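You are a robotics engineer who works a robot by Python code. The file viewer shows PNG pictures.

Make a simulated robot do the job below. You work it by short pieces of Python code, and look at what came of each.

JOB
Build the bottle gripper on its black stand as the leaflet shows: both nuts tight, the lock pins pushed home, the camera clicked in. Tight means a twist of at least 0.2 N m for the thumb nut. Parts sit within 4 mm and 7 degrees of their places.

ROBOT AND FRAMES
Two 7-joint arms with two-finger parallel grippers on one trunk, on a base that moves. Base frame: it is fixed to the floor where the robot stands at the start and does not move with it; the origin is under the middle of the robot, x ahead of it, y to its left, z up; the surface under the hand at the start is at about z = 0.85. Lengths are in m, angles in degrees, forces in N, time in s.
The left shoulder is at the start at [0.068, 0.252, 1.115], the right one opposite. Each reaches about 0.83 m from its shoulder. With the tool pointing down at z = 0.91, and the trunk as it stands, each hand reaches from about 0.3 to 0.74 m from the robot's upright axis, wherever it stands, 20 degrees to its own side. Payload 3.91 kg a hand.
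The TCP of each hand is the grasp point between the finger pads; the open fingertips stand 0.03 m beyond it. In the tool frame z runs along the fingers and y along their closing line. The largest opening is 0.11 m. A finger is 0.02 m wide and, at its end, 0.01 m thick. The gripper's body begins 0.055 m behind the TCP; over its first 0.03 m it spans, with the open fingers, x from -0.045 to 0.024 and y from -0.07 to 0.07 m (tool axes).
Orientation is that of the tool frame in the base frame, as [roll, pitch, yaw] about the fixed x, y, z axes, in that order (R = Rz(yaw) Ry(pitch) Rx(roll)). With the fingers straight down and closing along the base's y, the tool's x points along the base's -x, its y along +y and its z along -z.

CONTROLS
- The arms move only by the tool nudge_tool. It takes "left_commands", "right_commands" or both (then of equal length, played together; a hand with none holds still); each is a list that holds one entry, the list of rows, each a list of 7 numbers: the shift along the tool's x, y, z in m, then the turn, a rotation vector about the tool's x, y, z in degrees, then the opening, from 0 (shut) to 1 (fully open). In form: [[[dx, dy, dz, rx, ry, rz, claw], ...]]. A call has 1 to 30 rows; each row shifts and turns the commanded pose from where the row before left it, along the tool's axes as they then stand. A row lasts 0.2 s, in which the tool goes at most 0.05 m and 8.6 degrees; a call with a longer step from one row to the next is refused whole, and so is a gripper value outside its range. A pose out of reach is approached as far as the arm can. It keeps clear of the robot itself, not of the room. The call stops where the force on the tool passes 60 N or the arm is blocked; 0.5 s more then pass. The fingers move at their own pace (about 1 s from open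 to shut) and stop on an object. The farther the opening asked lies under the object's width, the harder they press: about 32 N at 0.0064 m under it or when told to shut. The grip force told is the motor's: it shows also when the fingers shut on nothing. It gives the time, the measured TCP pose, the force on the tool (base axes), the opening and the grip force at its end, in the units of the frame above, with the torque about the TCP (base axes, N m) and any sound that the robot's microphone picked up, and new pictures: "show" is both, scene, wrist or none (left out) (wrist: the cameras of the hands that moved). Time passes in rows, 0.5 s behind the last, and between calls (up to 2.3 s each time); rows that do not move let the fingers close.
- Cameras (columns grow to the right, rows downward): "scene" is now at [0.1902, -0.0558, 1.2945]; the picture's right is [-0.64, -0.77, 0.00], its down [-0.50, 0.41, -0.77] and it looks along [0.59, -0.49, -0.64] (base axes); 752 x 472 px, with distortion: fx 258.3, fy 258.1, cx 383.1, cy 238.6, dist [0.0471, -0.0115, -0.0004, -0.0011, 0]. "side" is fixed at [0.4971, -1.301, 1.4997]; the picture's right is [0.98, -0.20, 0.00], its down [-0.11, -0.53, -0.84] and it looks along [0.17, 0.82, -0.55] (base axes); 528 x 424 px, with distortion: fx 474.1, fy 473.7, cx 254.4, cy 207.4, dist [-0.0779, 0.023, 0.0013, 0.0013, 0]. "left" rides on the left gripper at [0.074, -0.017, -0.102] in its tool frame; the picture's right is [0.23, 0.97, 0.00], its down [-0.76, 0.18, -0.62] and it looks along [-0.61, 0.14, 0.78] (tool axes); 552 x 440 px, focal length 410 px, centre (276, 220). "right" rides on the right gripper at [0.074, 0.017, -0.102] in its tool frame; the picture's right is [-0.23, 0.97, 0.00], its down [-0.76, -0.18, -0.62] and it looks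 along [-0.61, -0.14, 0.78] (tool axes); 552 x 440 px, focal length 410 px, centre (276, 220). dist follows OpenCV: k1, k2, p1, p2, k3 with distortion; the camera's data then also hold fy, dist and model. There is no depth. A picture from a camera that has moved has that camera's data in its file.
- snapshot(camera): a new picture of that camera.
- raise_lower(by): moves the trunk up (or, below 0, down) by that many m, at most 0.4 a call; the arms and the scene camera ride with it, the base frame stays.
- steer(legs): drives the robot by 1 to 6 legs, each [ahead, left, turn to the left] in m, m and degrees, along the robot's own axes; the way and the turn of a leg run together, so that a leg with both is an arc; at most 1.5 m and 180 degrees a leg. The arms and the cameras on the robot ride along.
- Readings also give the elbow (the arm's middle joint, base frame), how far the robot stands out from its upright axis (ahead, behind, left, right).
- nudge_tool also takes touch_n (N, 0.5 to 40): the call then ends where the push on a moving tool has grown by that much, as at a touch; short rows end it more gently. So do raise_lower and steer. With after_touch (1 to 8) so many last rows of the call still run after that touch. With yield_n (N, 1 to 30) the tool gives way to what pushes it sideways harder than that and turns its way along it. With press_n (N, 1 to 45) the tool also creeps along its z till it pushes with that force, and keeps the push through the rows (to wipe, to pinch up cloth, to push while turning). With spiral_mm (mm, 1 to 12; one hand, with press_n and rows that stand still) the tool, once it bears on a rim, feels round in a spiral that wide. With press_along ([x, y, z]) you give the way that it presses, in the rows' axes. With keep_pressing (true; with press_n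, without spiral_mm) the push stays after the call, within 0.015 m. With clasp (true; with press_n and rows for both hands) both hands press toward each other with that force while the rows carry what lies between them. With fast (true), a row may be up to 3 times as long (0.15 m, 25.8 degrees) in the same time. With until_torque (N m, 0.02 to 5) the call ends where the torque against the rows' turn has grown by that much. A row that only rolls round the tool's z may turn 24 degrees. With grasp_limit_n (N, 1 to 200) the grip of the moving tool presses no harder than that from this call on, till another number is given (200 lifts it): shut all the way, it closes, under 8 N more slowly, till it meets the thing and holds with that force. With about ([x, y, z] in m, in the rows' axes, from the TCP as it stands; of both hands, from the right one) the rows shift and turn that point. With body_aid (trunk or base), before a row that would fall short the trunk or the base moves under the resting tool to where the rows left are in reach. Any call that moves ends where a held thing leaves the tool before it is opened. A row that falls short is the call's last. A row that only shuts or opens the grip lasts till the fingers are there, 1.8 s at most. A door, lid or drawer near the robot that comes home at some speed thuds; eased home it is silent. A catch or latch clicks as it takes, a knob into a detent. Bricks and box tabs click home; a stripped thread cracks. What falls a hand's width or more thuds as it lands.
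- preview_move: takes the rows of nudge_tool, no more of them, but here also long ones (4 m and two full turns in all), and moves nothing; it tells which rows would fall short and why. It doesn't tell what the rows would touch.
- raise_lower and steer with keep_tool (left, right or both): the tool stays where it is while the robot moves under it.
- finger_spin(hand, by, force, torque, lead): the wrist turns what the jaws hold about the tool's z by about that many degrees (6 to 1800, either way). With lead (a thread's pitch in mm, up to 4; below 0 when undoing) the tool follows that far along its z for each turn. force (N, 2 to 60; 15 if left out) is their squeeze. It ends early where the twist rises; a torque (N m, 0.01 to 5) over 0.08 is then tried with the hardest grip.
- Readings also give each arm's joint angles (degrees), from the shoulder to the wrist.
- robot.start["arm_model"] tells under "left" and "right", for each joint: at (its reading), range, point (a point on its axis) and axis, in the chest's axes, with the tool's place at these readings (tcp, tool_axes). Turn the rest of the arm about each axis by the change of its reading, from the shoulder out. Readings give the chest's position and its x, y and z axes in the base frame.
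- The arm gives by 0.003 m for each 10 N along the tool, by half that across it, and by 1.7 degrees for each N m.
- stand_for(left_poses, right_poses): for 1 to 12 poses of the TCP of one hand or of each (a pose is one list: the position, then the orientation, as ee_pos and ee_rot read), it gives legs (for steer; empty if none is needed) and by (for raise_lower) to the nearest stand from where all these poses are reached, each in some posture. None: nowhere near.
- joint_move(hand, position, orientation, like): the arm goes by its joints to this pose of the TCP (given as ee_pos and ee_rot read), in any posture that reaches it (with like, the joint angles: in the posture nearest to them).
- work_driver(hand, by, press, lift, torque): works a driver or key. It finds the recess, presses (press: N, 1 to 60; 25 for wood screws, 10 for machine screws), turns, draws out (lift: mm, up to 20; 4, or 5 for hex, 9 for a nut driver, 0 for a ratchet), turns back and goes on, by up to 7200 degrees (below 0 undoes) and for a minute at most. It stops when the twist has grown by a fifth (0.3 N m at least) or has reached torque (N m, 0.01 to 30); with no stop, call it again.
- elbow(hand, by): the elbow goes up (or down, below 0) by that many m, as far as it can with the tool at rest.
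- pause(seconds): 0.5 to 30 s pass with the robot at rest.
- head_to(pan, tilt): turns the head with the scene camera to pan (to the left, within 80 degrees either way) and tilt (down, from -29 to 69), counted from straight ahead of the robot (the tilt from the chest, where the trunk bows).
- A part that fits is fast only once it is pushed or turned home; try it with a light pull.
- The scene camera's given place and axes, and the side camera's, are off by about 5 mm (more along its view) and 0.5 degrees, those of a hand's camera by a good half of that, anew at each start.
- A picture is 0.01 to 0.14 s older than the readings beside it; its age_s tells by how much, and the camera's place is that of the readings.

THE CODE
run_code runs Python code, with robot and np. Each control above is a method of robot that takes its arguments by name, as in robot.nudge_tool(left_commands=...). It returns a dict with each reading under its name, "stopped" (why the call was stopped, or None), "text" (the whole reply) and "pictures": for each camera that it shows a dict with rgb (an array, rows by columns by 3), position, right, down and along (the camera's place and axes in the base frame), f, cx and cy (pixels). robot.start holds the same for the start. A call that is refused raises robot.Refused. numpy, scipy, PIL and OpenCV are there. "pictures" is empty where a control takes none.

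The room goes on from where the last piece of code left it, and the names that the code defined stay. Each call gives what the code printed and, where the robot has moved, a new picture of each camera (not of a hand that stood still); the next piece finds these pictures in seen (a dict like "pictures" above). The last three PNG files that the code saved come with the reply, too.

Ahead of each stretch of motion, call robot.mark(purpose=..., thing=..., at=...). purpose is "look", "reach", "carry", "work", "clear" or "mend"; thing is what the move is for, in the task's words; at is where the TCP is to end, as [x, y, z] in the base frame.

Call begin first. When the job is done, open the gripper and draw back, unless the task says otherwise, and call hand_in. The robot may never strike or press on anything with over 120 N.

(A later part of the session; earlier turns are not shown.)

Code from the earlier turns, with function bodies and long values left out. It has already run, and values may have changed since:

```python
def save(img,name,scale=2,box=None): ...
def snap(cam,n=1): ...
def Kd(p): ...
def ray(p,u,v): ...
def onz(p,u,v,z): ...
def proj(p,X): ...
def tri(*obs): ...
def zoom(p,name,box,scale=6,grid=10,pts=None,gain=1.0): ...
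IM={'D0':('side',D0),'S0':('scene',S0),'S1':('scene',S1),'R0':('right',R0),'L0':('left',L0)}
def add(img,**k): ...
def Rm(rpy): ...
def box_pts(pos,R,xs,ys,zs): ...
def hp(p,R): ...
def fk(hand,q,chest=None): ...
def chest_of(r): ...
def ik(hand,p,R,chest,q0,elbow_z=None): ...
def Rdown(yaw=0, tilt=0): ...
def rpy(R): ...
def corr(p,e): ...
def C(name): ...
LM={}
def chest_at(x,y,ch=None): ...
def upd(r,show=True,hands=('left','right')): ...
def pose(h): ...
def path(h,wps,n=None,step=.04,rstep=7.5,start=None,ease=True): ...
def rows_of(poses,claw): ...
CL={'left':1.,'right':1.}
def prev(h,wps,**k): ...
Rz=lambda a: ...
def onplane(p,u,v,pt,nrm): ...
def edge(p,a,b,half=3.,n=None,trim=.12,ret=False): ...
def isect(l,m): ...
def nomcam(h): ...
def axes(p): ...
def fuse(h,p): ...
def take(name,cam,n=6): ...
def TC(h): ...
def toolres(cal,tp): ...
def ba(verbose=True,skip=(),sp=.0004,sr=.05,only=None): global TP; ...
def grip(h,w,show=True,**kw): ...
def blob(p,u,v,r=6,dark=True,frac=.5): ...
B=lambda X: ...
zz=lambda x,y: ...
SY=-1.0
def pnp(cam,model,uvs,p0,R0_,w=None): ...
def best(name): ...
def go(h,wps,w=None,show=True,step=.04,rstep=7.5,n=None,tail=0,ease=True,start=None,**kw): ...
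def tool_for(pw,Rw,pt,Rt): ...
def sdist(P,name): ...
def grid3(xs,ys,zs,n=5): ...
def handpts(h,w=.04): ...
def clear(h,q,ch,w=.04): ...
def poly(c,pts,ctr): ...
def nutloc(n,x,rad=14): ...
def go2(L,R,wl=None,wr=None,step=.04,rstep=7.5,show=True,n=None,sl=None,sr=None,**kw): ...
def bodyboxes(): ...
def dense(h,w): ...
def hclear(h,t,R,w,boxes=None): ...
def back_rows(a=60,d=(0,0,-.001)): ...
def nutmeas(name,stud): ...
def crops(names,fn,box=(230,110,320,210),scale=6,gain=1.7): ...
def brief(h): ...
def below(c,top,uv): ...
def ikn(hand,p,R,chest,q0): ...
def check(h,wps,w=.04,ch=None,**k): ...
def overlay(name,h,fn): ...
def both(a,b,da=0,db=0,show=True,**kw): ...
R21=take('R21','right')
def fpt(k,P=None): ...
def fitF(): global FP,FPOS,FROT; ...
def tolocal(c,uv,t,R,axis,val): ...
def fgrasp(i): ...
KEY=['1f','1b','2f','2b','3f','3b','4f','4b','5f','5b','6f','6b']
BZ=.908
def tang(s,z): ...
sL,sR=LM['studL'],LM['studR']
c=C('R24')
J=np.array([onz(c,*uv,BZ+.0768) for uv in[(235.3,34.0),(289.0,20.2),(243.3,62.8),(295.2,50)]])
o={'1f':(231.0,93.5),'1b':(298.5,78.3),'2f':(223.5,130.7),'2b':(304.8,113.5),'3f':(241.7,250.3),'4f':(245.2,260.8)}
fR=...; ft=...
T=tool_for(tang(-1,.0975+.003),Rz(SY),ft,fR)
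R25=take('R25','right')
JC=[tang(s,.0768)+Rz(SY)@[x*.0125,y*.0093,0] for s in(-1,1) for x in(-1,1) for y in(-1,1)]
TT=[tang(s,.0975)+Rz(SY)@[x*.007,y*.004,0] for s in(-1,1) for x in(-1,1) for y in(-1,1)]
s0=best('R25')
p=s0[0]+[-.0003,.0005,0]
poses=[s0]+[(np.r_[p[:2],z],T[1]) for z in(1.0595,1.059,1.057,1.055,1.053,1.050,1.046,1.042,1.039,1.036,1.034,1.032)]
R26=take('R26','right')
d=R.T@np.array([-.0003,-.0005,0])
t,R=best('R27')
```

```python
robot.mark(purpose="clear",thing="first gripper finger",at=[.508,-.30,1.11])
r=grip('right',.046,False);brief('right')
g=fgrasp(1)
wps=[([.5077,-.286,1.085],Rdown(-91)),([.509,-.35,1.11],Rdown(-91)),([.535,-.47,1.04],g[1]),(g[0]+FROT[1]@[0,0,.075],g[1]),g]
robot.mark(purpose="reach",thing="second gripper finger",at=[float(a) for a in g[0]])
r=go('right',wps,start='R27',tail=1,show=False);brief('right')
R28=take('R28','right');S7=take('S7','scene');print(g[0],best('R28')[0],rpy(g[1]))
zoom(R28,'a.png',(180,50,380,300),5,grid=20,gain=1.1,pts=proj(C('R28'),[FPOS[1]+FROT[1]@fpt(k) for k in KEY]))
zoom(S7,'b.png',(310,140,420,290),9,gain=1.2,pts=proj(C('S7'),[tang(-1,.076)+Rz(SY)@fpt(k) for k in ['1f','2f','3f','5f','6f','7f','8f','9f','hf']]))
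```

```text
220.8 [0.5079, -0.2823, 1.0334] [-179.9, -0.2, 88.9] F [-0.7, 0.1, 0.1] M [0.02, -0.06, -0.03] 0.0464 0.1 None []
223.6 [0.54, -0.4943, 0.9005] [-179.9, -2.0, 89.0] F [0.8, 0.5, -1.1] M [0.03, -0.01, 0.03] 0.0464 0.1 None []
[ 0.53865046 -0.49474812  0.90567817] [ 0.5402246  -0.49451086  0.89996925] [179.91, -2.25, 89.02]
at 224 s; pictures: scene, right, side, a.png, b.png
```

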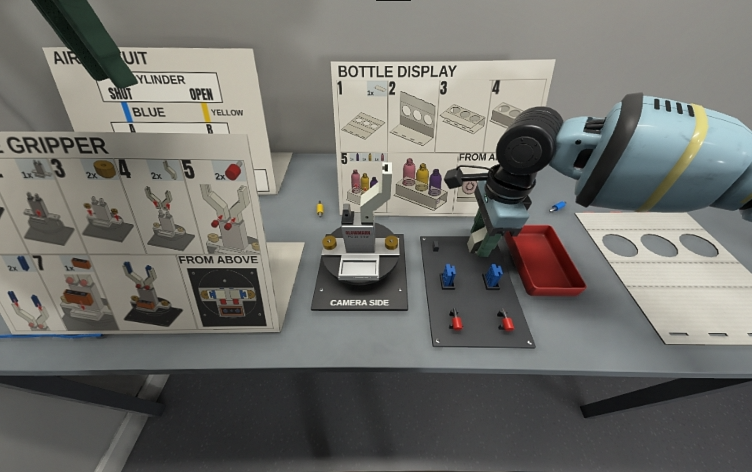

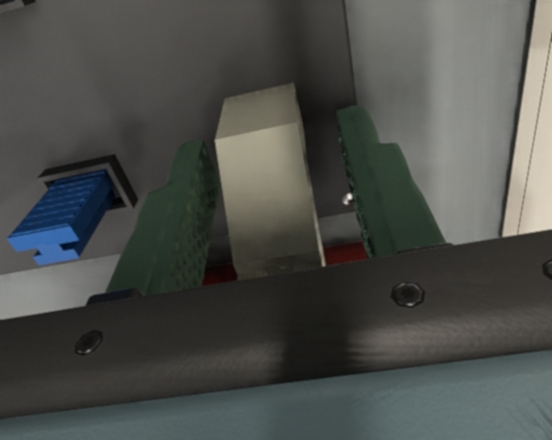

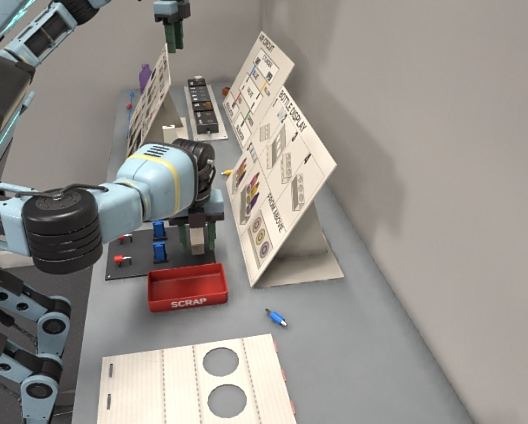

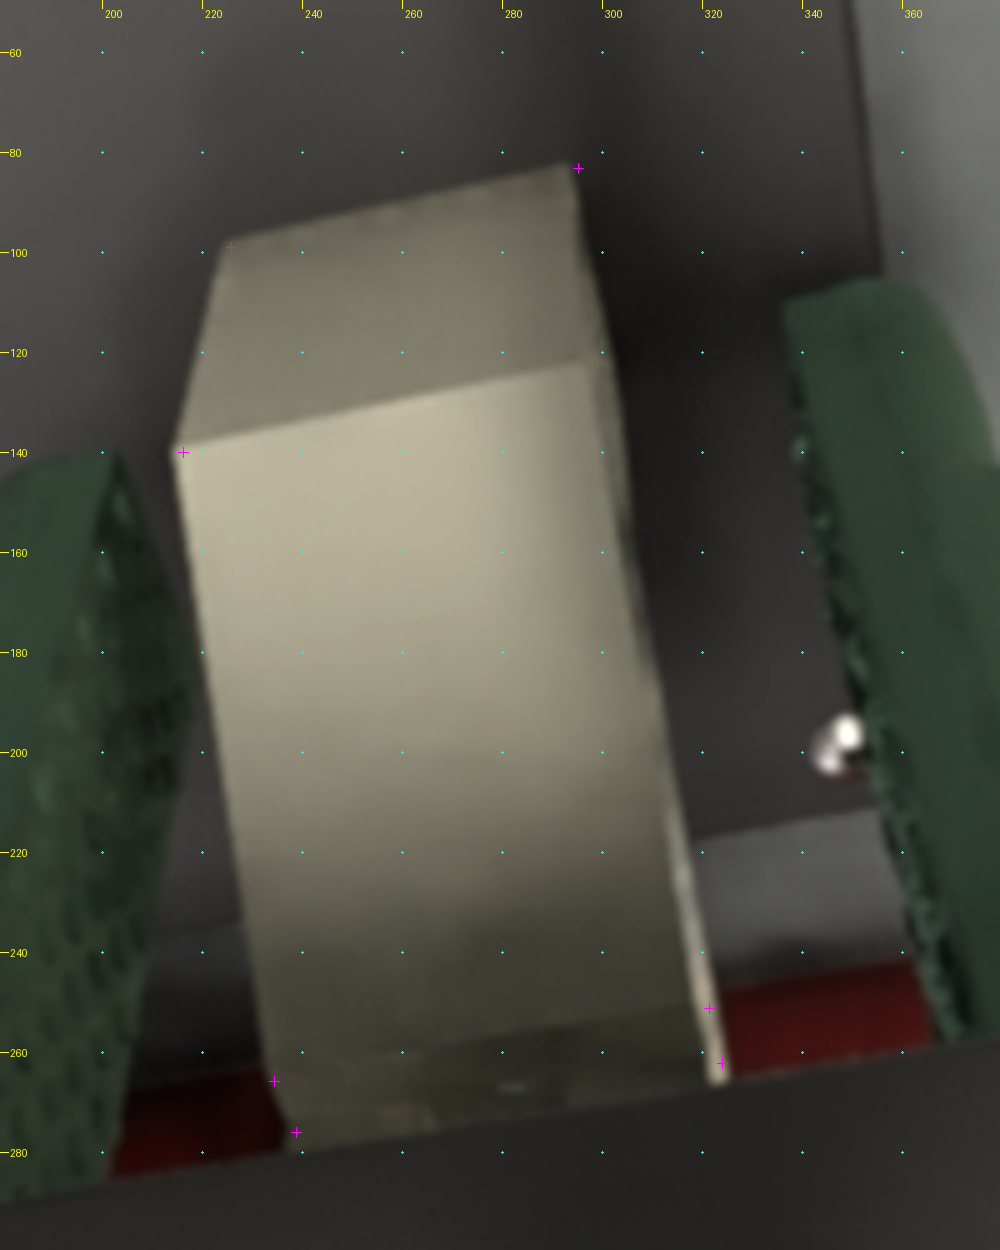

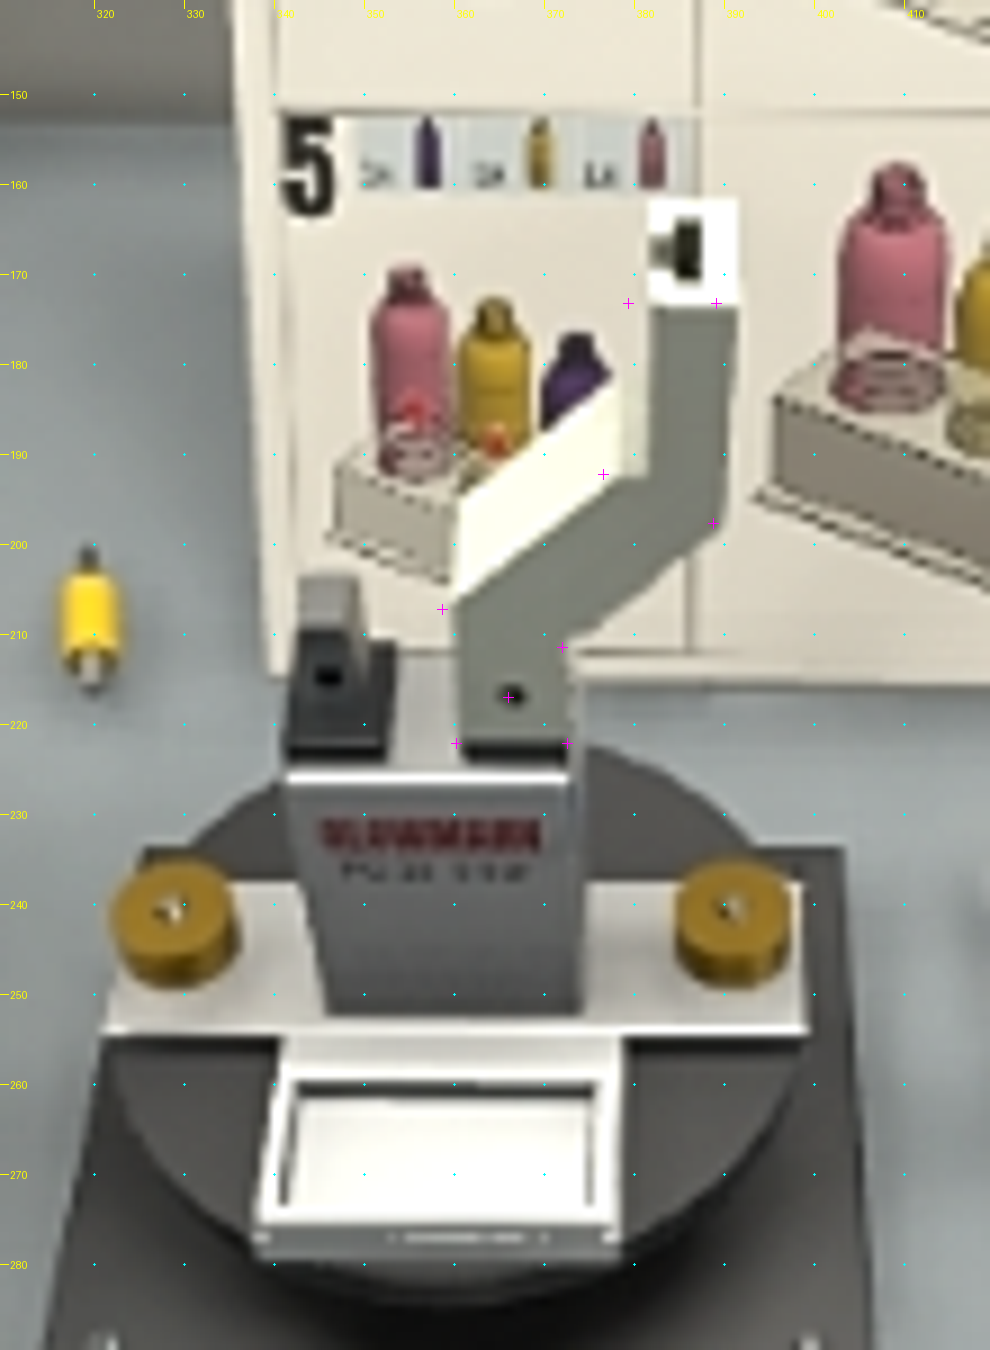

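```python
t,R=best('R28');d=R.T@np.array([-.002,0,.004])
CL['right']=0.
r=upd(robot.nudge_tool(right_commands=[[[*map(float,d),0,0,0,.034/.11],[0,0,0,0,0,0,.034/.11],[0]*7]]),False);brief('right')
R29=take('R29','right');t,R=best('R29')
ft=R.T@(FPOS[1]-t);fR=R.T@FROT[1];print(ft,rpy(fR))
T=tool_for(tang(1,.0975+.022),Rz(SY+180),np.array([ft[0],0,ft[2]]),Rdown(-90).T);print(T[0],rpy(T[1]))
robot.mark(purpose="carry",thing="second gripper finger",at=[float(T[0][0]),float(T[0][1]),1.033])
r=go('right',[(t-R[:,2]*.03,R)],start='R29',step=.012,show=False,n=3,ease=False);brief('right')
wps=[([.535,-.49,1.02],Rdown(-65)),([.52,-.39,1.15],Rdown(15)),([.509,-.27,1.155],Rdown(78)),(T[0]+[0,0,.045],T[1]),T]
check('right',wps);prev('right',wps,rstep=8.4)
for p,Rr_ in path('right',wps,rstep=8.4)[10:]: print((p+Rr_@ft).round(3),round(rpy(Rr_)[2]),end='; ')
```

```text
224.7 [0.5388, -0.4954, 0.9046] [-179.8, -2.0, 89.0] F [0.3, 0.0, -0.3] M [0.01, 0.01, -0.01] 0.0254 32.2 None []
[0.00735725 0.00011736 0.04859624] [-179.78, 0.26, 90.02]
[ 0.50807609 -0.23590811  1.07609624] [-180.0, 0.0, -91.0]
225.8 [0.5393, -0.4975, 0.9336] [-179.9, -2.0, 89.0] F [-0.3, 0.7, -0.3] M [0.0, 0.01, 0.01] 0.0254 31.4 None []
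[135.7  -1.7 -87.5  69.4 105.5 -97.8 -17. ] 0 [ 0.387 -0.515  1.217] {'upper': (0.346, 'disp', (0.508, -0.236, 1.076)), 'elbow': (0.324, 'disp', (0.508, -0.236, 1.076)), 'fore': (0.135, 'grip', (0.508, -0.236, 1.076)), 'bulge': (0.154, 'grip', (0.508, -0.236, 1.076)), 'wrist': (0.089, 'grip', (0.508, -0.236, 1.076)), 'hand': (0.062, 'grip', (0.508, -0.236, 1.076))}
25 every row is in reach
[ 0.518 -0.434  1.076] 166; [ 0.517 -0.422  1.087] 174; [ 0.515 -0.411  1.095] -178; [ 0.514 -0.399  1.1  ] -170; [ 0.512 -0.388  1.102] -162; [ 0.511 -0.376  1.103] -154; [ 0.51  -0.364  1.104] -146; [ 0.509 -0.351  1.105] -138; [ 0.508 -0.336  1.105] -130; [ 0.508 -0.321  1.106] -122; [ 0.507 -0.304  1.106] -114; [ 0.507 -0.286  1.106] -106; [ 0.507 -0.261  1.099] -98; [ 0.508 -0.243  1.068] -91; [ 0.508 -0.243  1.041] -91; [ 0.508 -0.243  1.028] -91;
at 226 s; pictures: scene, right, side
```

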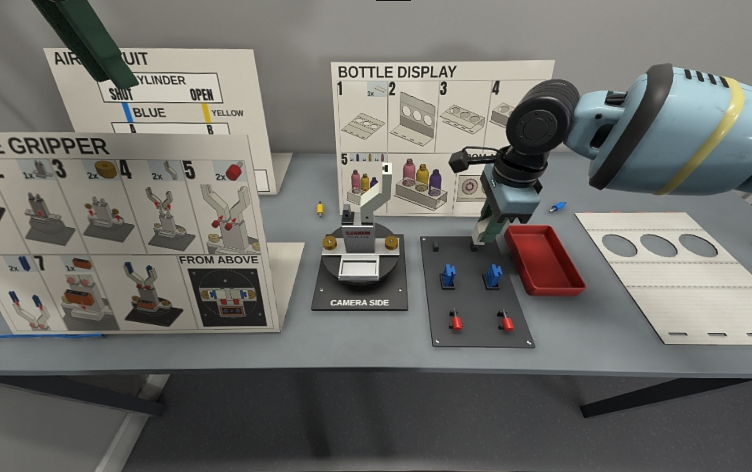

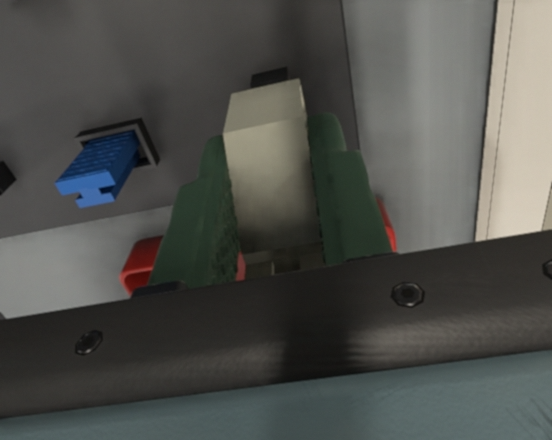

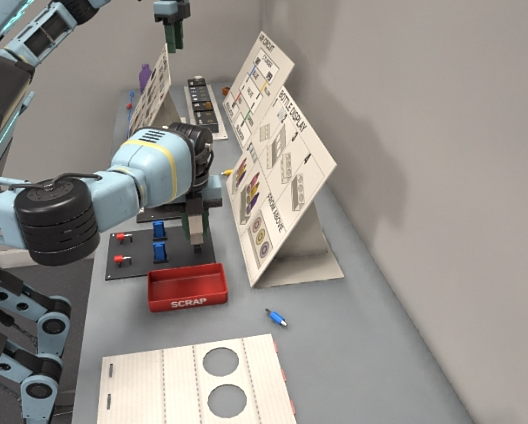

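```python
r=go('right',wps,rstep=8.4,tail=1,show=False);brief('right')
R30=take('R30','right');t,R=best('R30')
zoom(R30,'a.png',(160,0,400,280),6,grid=20,gain=1.3,pts=proj(C('R30'),[t+R@(ft+fR@fpt(k)) for k in KEY]+JC+TT+[LM[k] for k in('sA','sC','dowel','studL')]))
```

```text
231.2 [0.5059, -0.2344, 1.0777] [179.9, 0.4, -90.9] F [-0.4, 0.0, -0.4] M [-0.01, 0.03, -0.02] 0.0254 31.6 None []
at 231 s; pictures: scene, right, side, a.png
```

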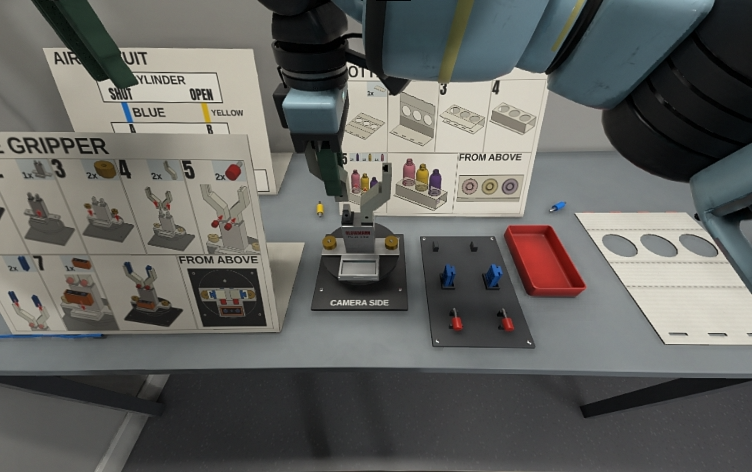

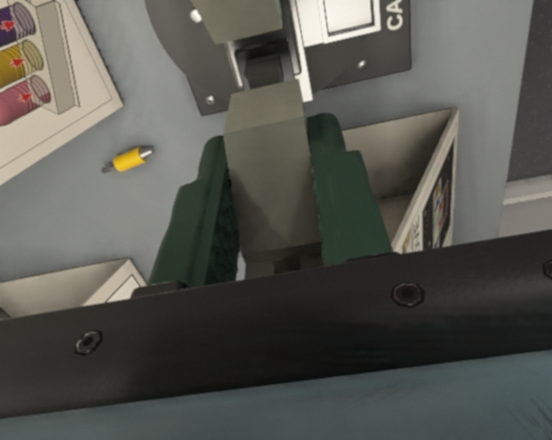

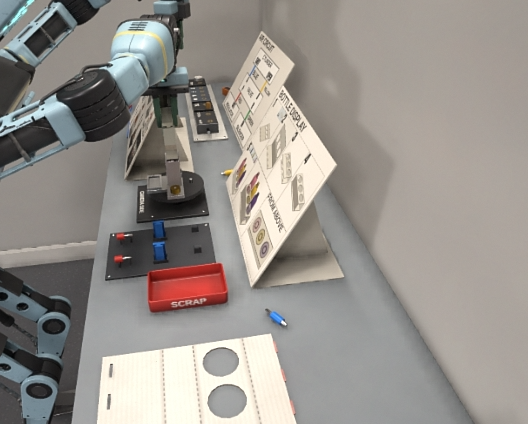

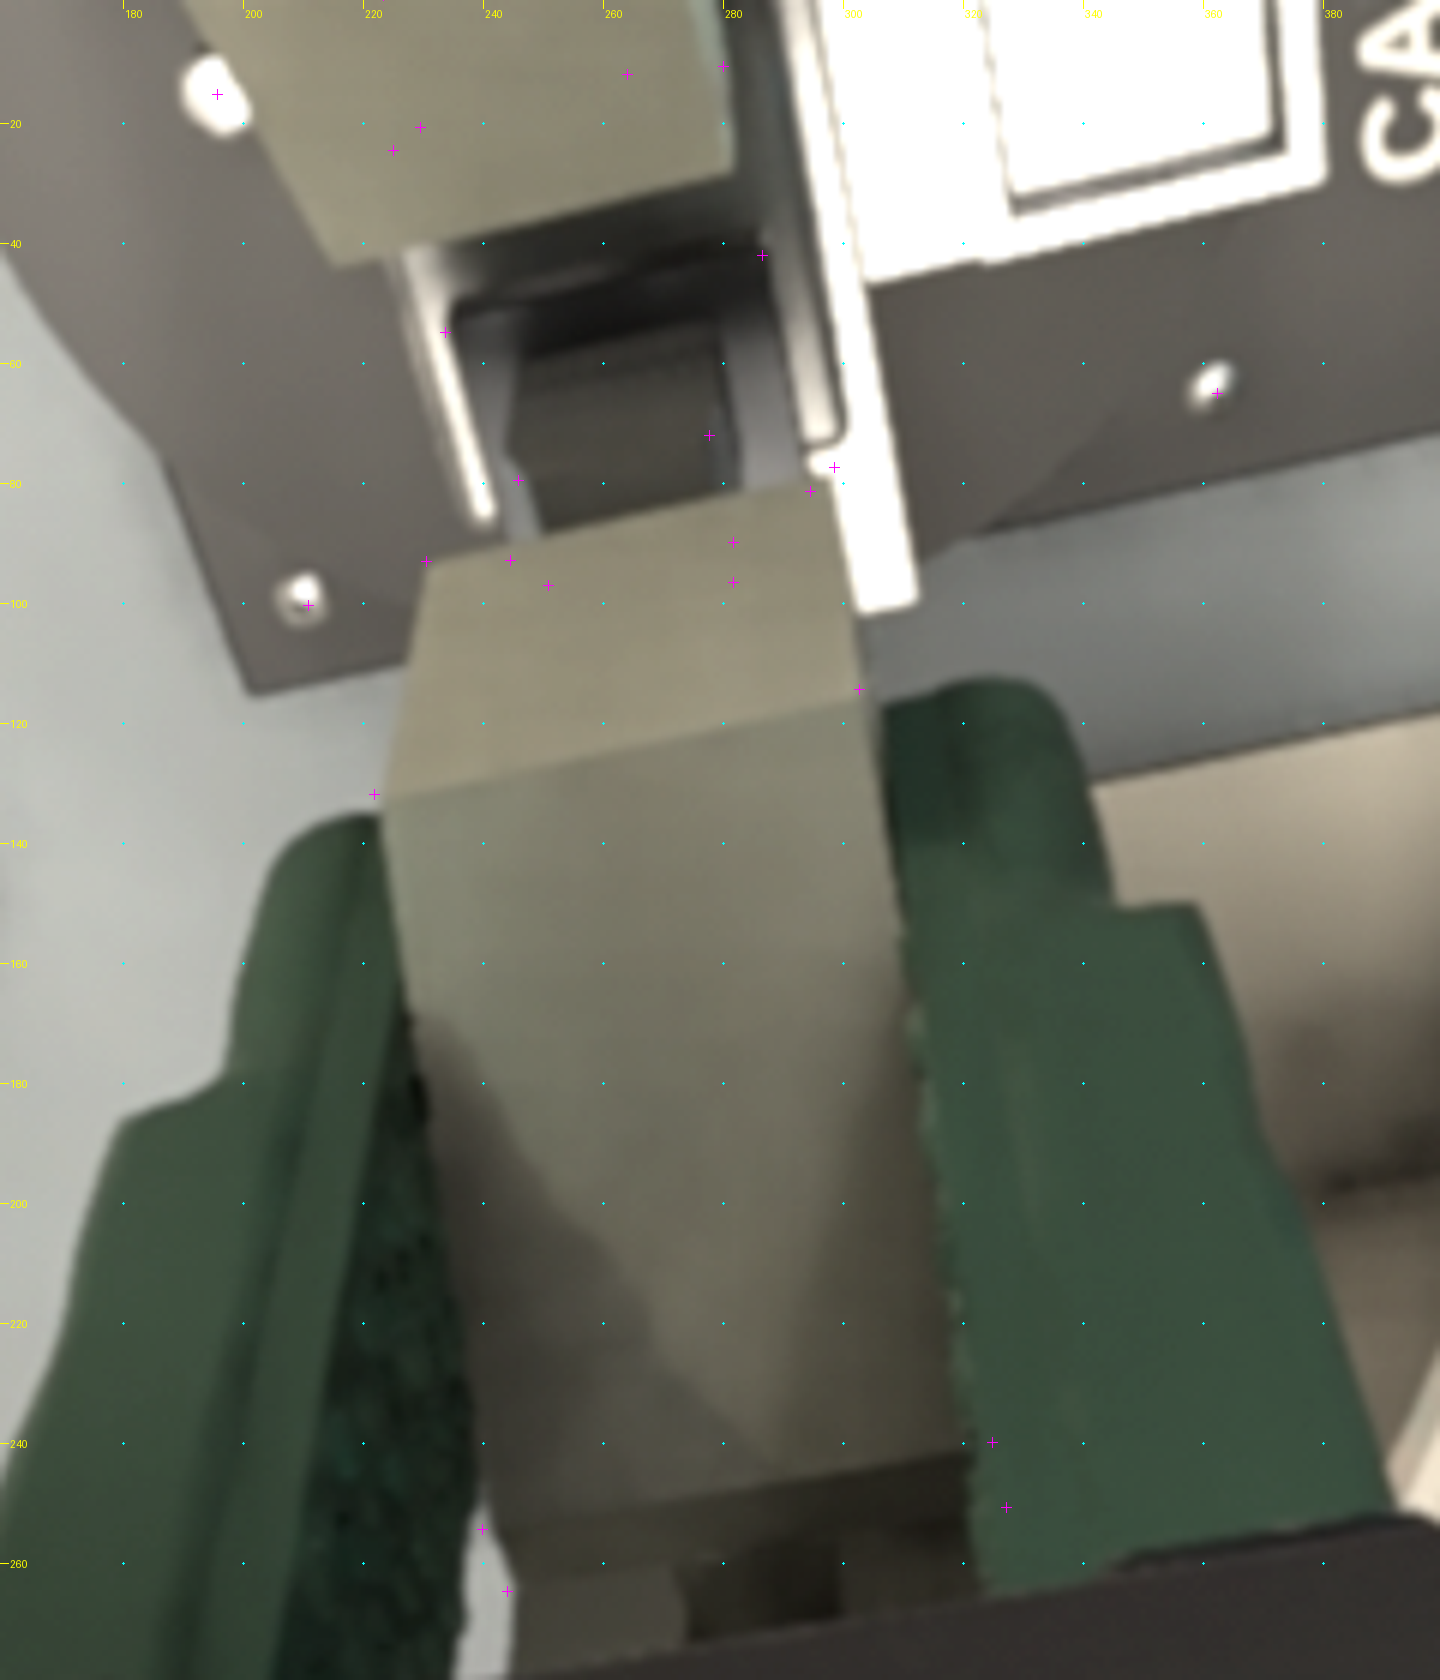

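```python
add('R30',sC=(209.8,99.3),sA=(361.5,63.8));ba(False)
o={'1f':(230.8,93.5),'1b':(298.3,78.5),'2f':(223.0,133.0),'2b':(303.8,115.7),'3f':(241.3,255.3),'4f':(245.7,264.8)}
ft,fR=pnp(TC('right'),[fpt(k) for k in o],list(o.values()),np.array([ft[0],0,ft[2]-.0005]),Rdown(-90).T,w=np.array([200,1000,1000,150,40,150]));print(ft,rpy(fR))
T=tool_for(tang(1,.0975+.003),Rz(SY+180),ft,fR);print(T[0],rpy(T[1]))
r=go('right',[T],start='R30',step=.012,tail=1,show=False);brief('right')
R31=take('R31','right');t,R=best('R31');print(t+R@ft,tang(1,.1005),rpy(R@fR))
zoom(R31,'a.png',(180,0,400,170),7,grid=20,gain=1.3,pts=proj(C('R31'),[t+R@(ft+fR@fpt(k)) for k in KEY]+JC+[LM[k] for k in('sA','sC')]))
```

```text
res [ 0.   0.4  0.4 -0.3 -0.2 -0.  -0.1 -0.3  0.1 -0.1 -0.2  0.6 -0.1  0.1
  0.8  0.1  0.2  0.2]
[6.90146715e-03 9.45312960e-05 4.88740948e-02] [-179.65, -0.05, 90.07]
[ 0.50819555 -0.23666744  1.05741561] [179.95, 0.35, -90.93]
231.9 [0.5073, -0.2371, 1.0564] [179.9, 0.4, -90.9] F [-0.9, 0.9, -0.6] M [-0.02, -0.01, 0.02] 0.0254 32.1 None []
[ 0.5070336  -0.24314182  1.00812882] [ 0.50794769 -0.24326424  1.0085    ] [0.04, -0.04, 179.02]
at 232 s; pictures: scene, right, side, a.png
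```

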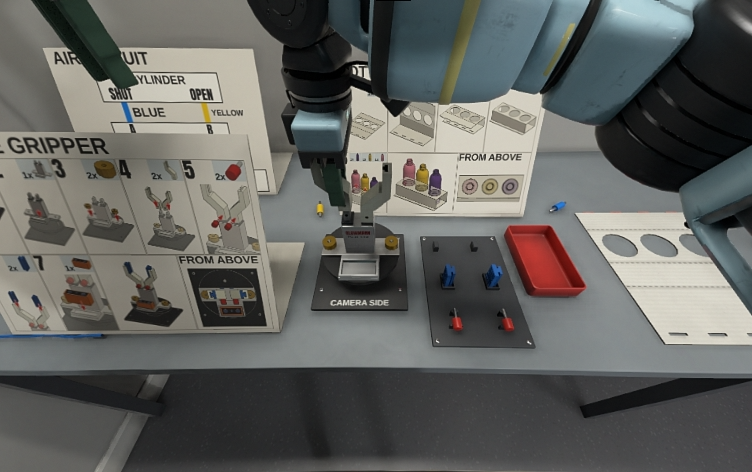

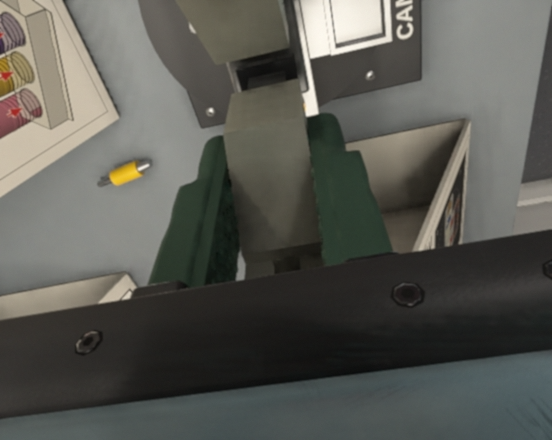

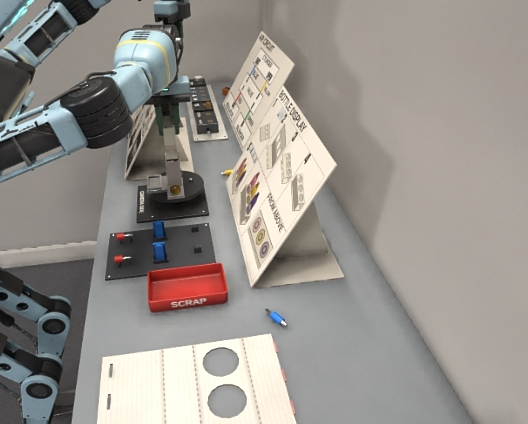

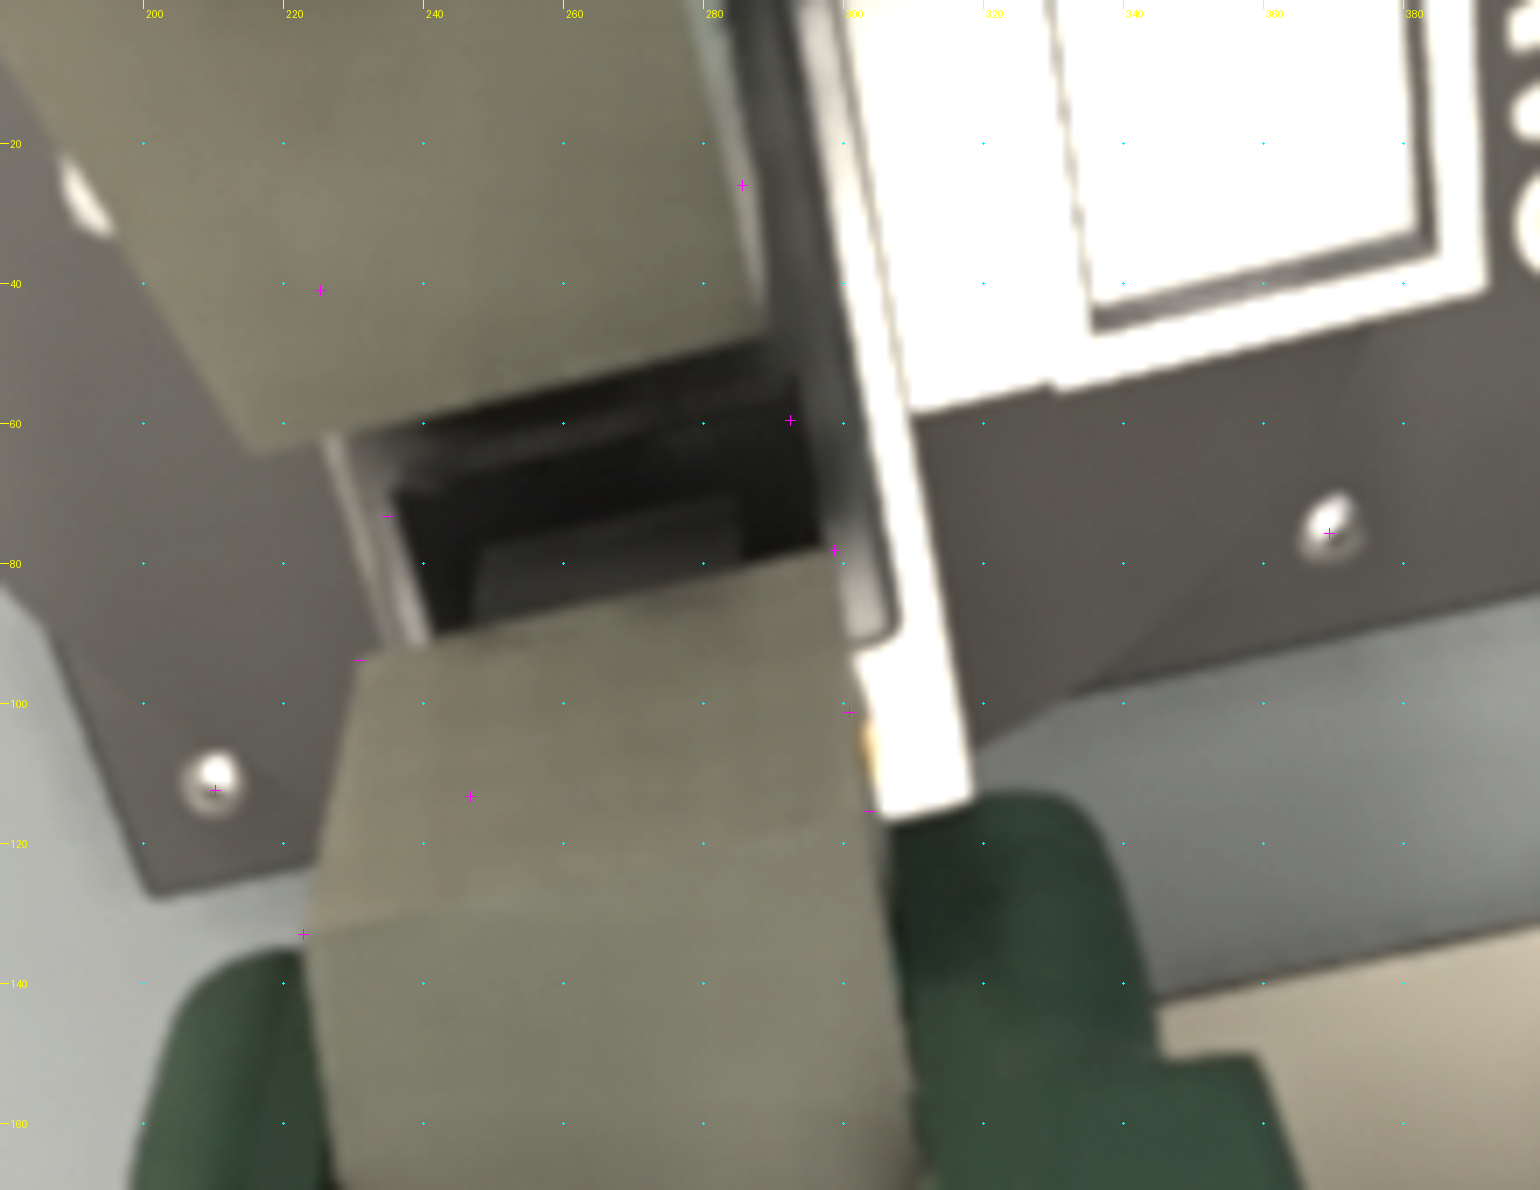

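```python
for n,uvs in[('R25',[(487,560),(738,505)]),('R31',[(483,545),(738,492)])]:
    uvs=[(180+x/7-.5,y/7-.5) for x,y in uvs];e=edge(IM[n][1],*uvs,half=2);print(n,e,np.mean([onz(C(n),*uv,BZ+.0768) for uv in e],0),best(n)[0],rpy(best(n)[1]))
print(tang(-1,0),tang(1,0))
```

```text
R25 (array([249.07880429,  79.53366011]), array([284.6362116 ,  70.30863322])) [ 0.50752637 -0.27047261  0.9848    ] [ 0.50767534 -0.28273425  1.06007328] [179.74, -0.53, 89.36]
R31 (array([248.58511105,  77.76663942]), array([284.88357315,  69.56921313])) [ 0.5072274  -0.24929582  0.9848    ] [ 0.50731064 -0.23651192  1.0570398 ] [179.91, 0.31, -90.91]
[ 0.50738921 -0.27525937  0.908     ] [ 0.50794769 -0.24326424  0.908     ]
at 232 s; pictures: none, as the robot has not moved
```

```python
s0=best('R31');p=s0[0]+[.0005,-.0006,0]
poses=[s0]+[(np.r_[p[:2],z],T[1]) for z in(1.0568,1.0563,1.055,1.053,1.051,1.048,1.044,1.040,1.036,1.033,1.031,1.029,1.027)]
r=upd(robot.nudge_tool(right_commands=[rows_of(poses,0.)],touch_n=11),hands=('right',))
R32=take('R32','right');t,R=best('R32');print(t+R@ft,tang(1,.0768),rpy(R@fR))
crops(['R27','R32'],'a.png',box=(200,10,330,150),scale=7,gain=1.3)
```

```text
time: 234.8
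right_ee_pos: [0.5085, -0.2375, 1.0319]
right_ee_rot: [-179.8, 0.4, -91.0]
right_ft_force: [-2.1, 1.1, 8.7]
right_moment: [0.0, 0.11, -0.04]
right_grip_width: 0.0254
right_finger_force: 32.3
right_joint angles: [131.7, -0.2, -89.6, 73.2, 102.5, -93.7, -15.6]
right_elbow: [0.3923, -0.5238, 1.1909]
right joints allow a turn about the tool's z of: [190.0, -150.0]
trunk travel left (down, up): [-0.381, 0.134]
robot x, y, heading: [0.0013, -0.2995, -0.5]
chest position: [0.0519, -0.3003, 1.1262]
[ 0.50850572 -0.24425405  0.98316879] [ 0.50794769 -0.24326424  0.9848    ] [-0.05, 0.26, 178.99]
at 235 s; pictures: scene, right, side, a.png
```

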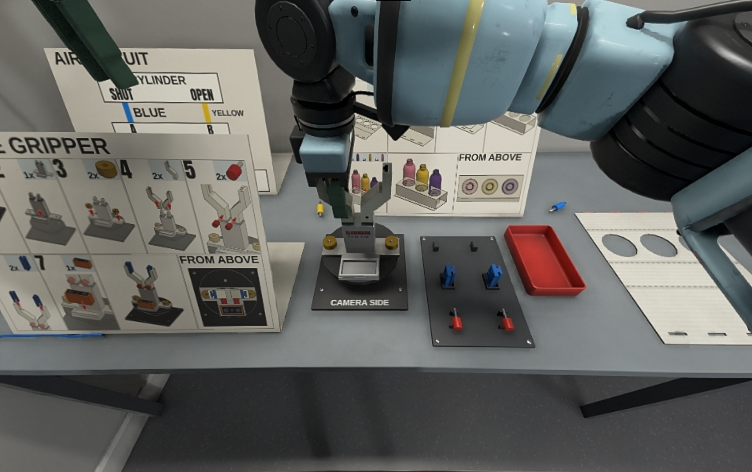

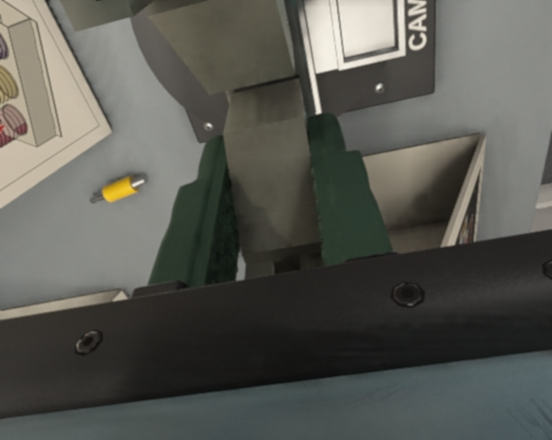

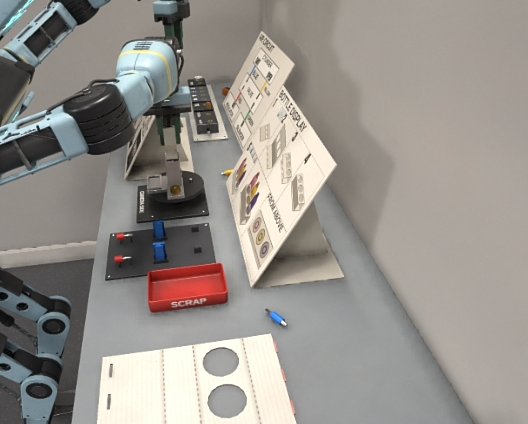

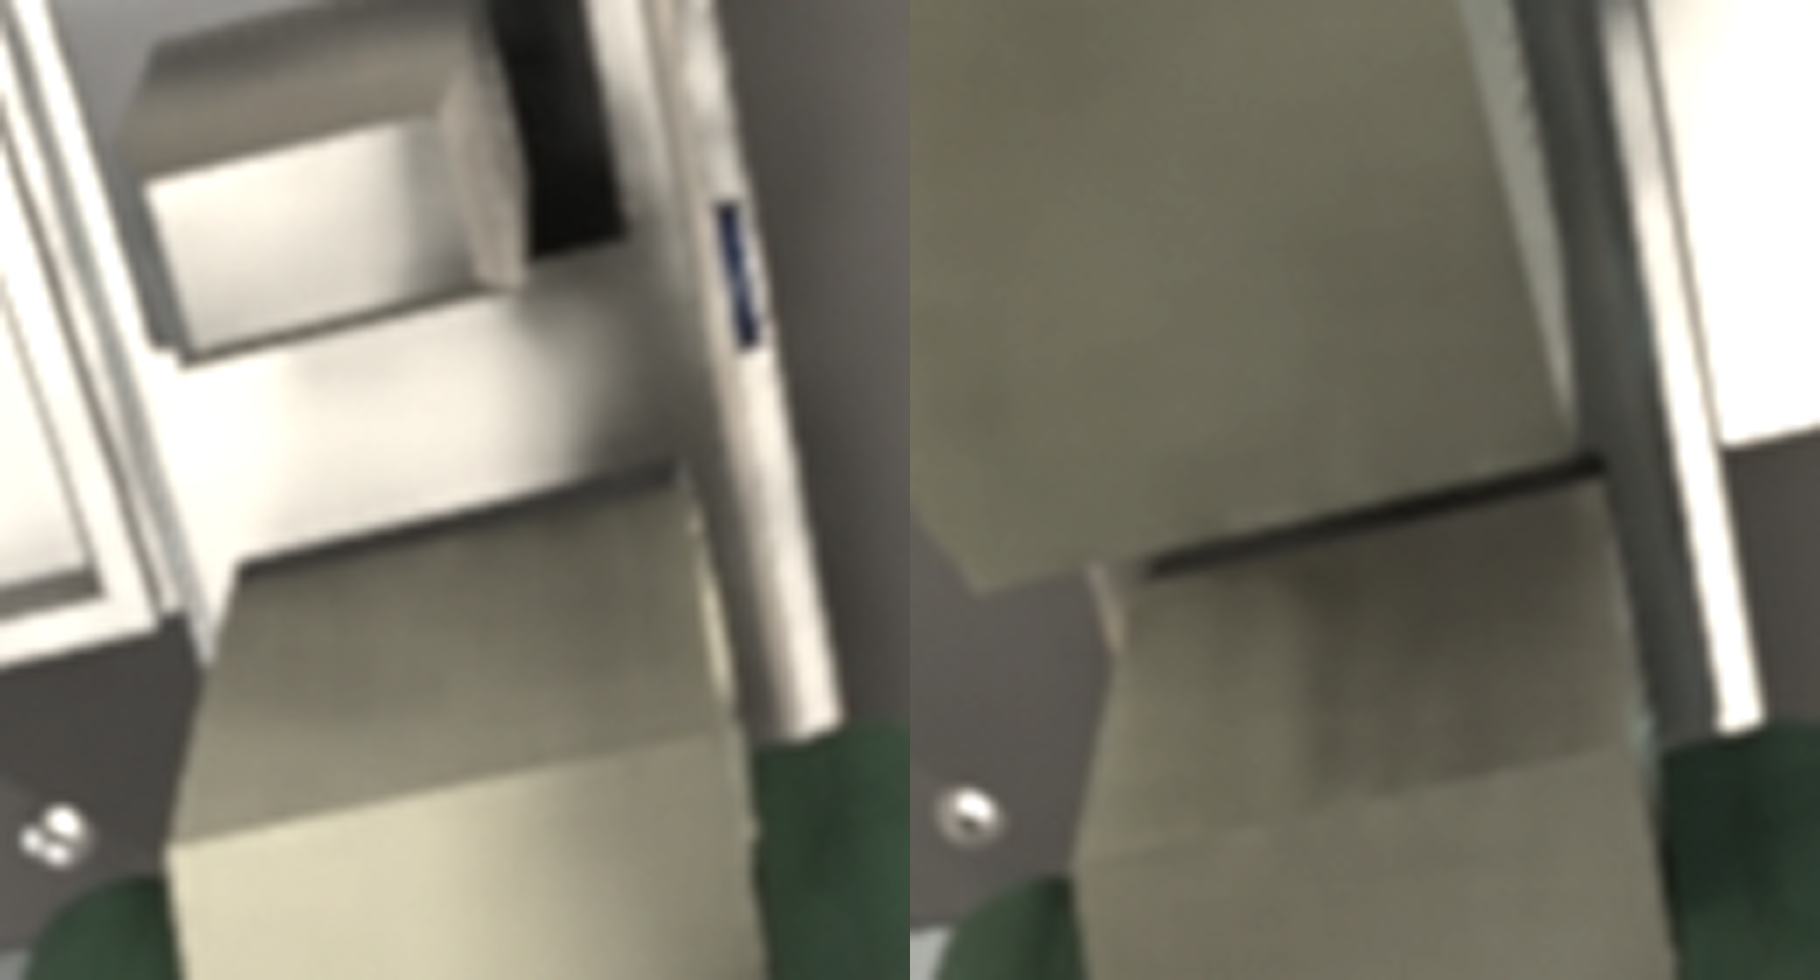

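```python
robot.mark(purpose="clear",thing="second gripper finger",at=[.508,-.2375,1.12])
r=grip('right',.044,False);brief('right')
R33=take('R33','right')
def redc(p,u,v,r=16):
    a=p['rgb'].astype(float);m=a[...,0]-(a[...,1]+a[...,2])/2;ch=m/(a.sum(2)/3+15)
    yy,xx=np.mgrid[:a.shape[0],:a.shape[1]];w=np.clip((ch-.25)/.25,0,1)*((xx-u)**2+(yy-v)**2<r*r)
    return round(float((w*xx).sum()/w.sum()),2),round(float((w*yy).sum()/w.sum()),2)
for n,a,b,rad in[('R0',(290.8,87.7),(206.6,105.1),18),('S0',(461.8,280.5),(484.5,263.8),9),('D0',(120.1,235.7),(118.2,258.3),9),('S7',(457,325),(507,325),11)]:
    add(n,k1=redc(IM[n][1],*a,rad),k2=redc(IM[n][1],*b,rad))
add('R21',k2=redc(R21,72,237,24))
add('R0',t1=(295.7,113.5),t2=(214.6,130.2));add('S0',t1=(451.8,274.3),t2=(475.4,257.9));add('D0',t1=(131.9,234.2),t2=(130.8,256.9));add('S2',t1=(403.3,440.4),t2=(469.4,441.5))
ba(only=['k1','k2','t1','t2','tgL1','tgR2','studL','studR'])
zoom(R21,'a.png',(0,60,230,280),6,grid=20,gain=1.3,pts=proj(C('R21'),[LM[k] for k in('k1','k2','t1','t2','tB')]))
for uv in[(397.8,461.2),(410,461.2),(467,462.3),(479.5,462.3)]: print(onz(C('S2'),*uv,LM['k1'][2]).round(4))
```

```text
236.2 [0.5086, -0.2377, 1.032] [-179.8, 0.4, -91.0] F [-0.2, -0.3, 0.7] M [0.01, -0.02, -0.02] 0.0442 0.0 None []
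tool [ 0.1  0.3 -0.2 -0.   0.1  0.2  0.3 -0.2 -0.2 -0.3 -0.   0.1  0.1 -0.2
  0.1  0.  -0.   0.   0.1 -0.5 -0.2 -0.3 -0.  -0.1 -0.1 -0.4  0.5  0.1] [  9.54  30.09   0.76  23.25  25.25 -63.77]
D0 {'studL': (0.1, 1.0)} [ 0.  0. -0.] [-0. -0.  0.]
S2 {'studL': (-0.9, -0.3)} [ 0.2  0.1 -0.1] [ 0.01 -0.   -0.01]
S7 {} [-0.  0.  0.] [ 0.   -0.01  0.  ]
R30 {} [0.3 0.3 0.1] [-0.03  0.03  0.01]
scene [-1.1 -1.9  4.2] [ 0.35 -0.29  0.39] sd [0.8 1.  0.8]
side [ 4.3  1.6 -2. ] [-0.21 -0.34  0.12] sd [2.8 2.2 1.5]
left [-0.2 -0.6 -2.1] [ 0.32  0.03 -0.41] sd [0.2 0.3 0.6]
right [0.3 2.6 0.3] [-0.15  0.12  0.13] sd [0.1 0.3 0.6]
studR [ 0.5068 -0.3153  0.9221] [0.3 0.3 0.8]
studL [ 0.5085 -0.2031  0.9231] [0.3 0.2 0.8]
tgL1 [ 0.4995 -0.2434  0.9946] [0.4 0.2 0.8]
tgR2 [ 0.4977 -0.2749  0.9963] [0.8 0.4 1.7]
k1 [ 0.374  -0.4171  0.8719] [0.5 0.4 1.1]
k2 [ 0.3724 -0.4968  0.8722] [0.4 0.4 0.8]
t1 [ 0.3999 -0.4177  0.8718] [0.4 0.4 1.1]
t2 [ 0.3985 -0.4979  0.872 ] [0.4 0.5 1. ]
[ 0.3811 -0.4102  0.8719]
[ 0.3811 -0.4245  0.8719]
[ 0.38   -0.4908  0.8719]
[ 0.3801 -0.5053  0.8719]
at 236 s; pictures: scene, right, side, a.png
```

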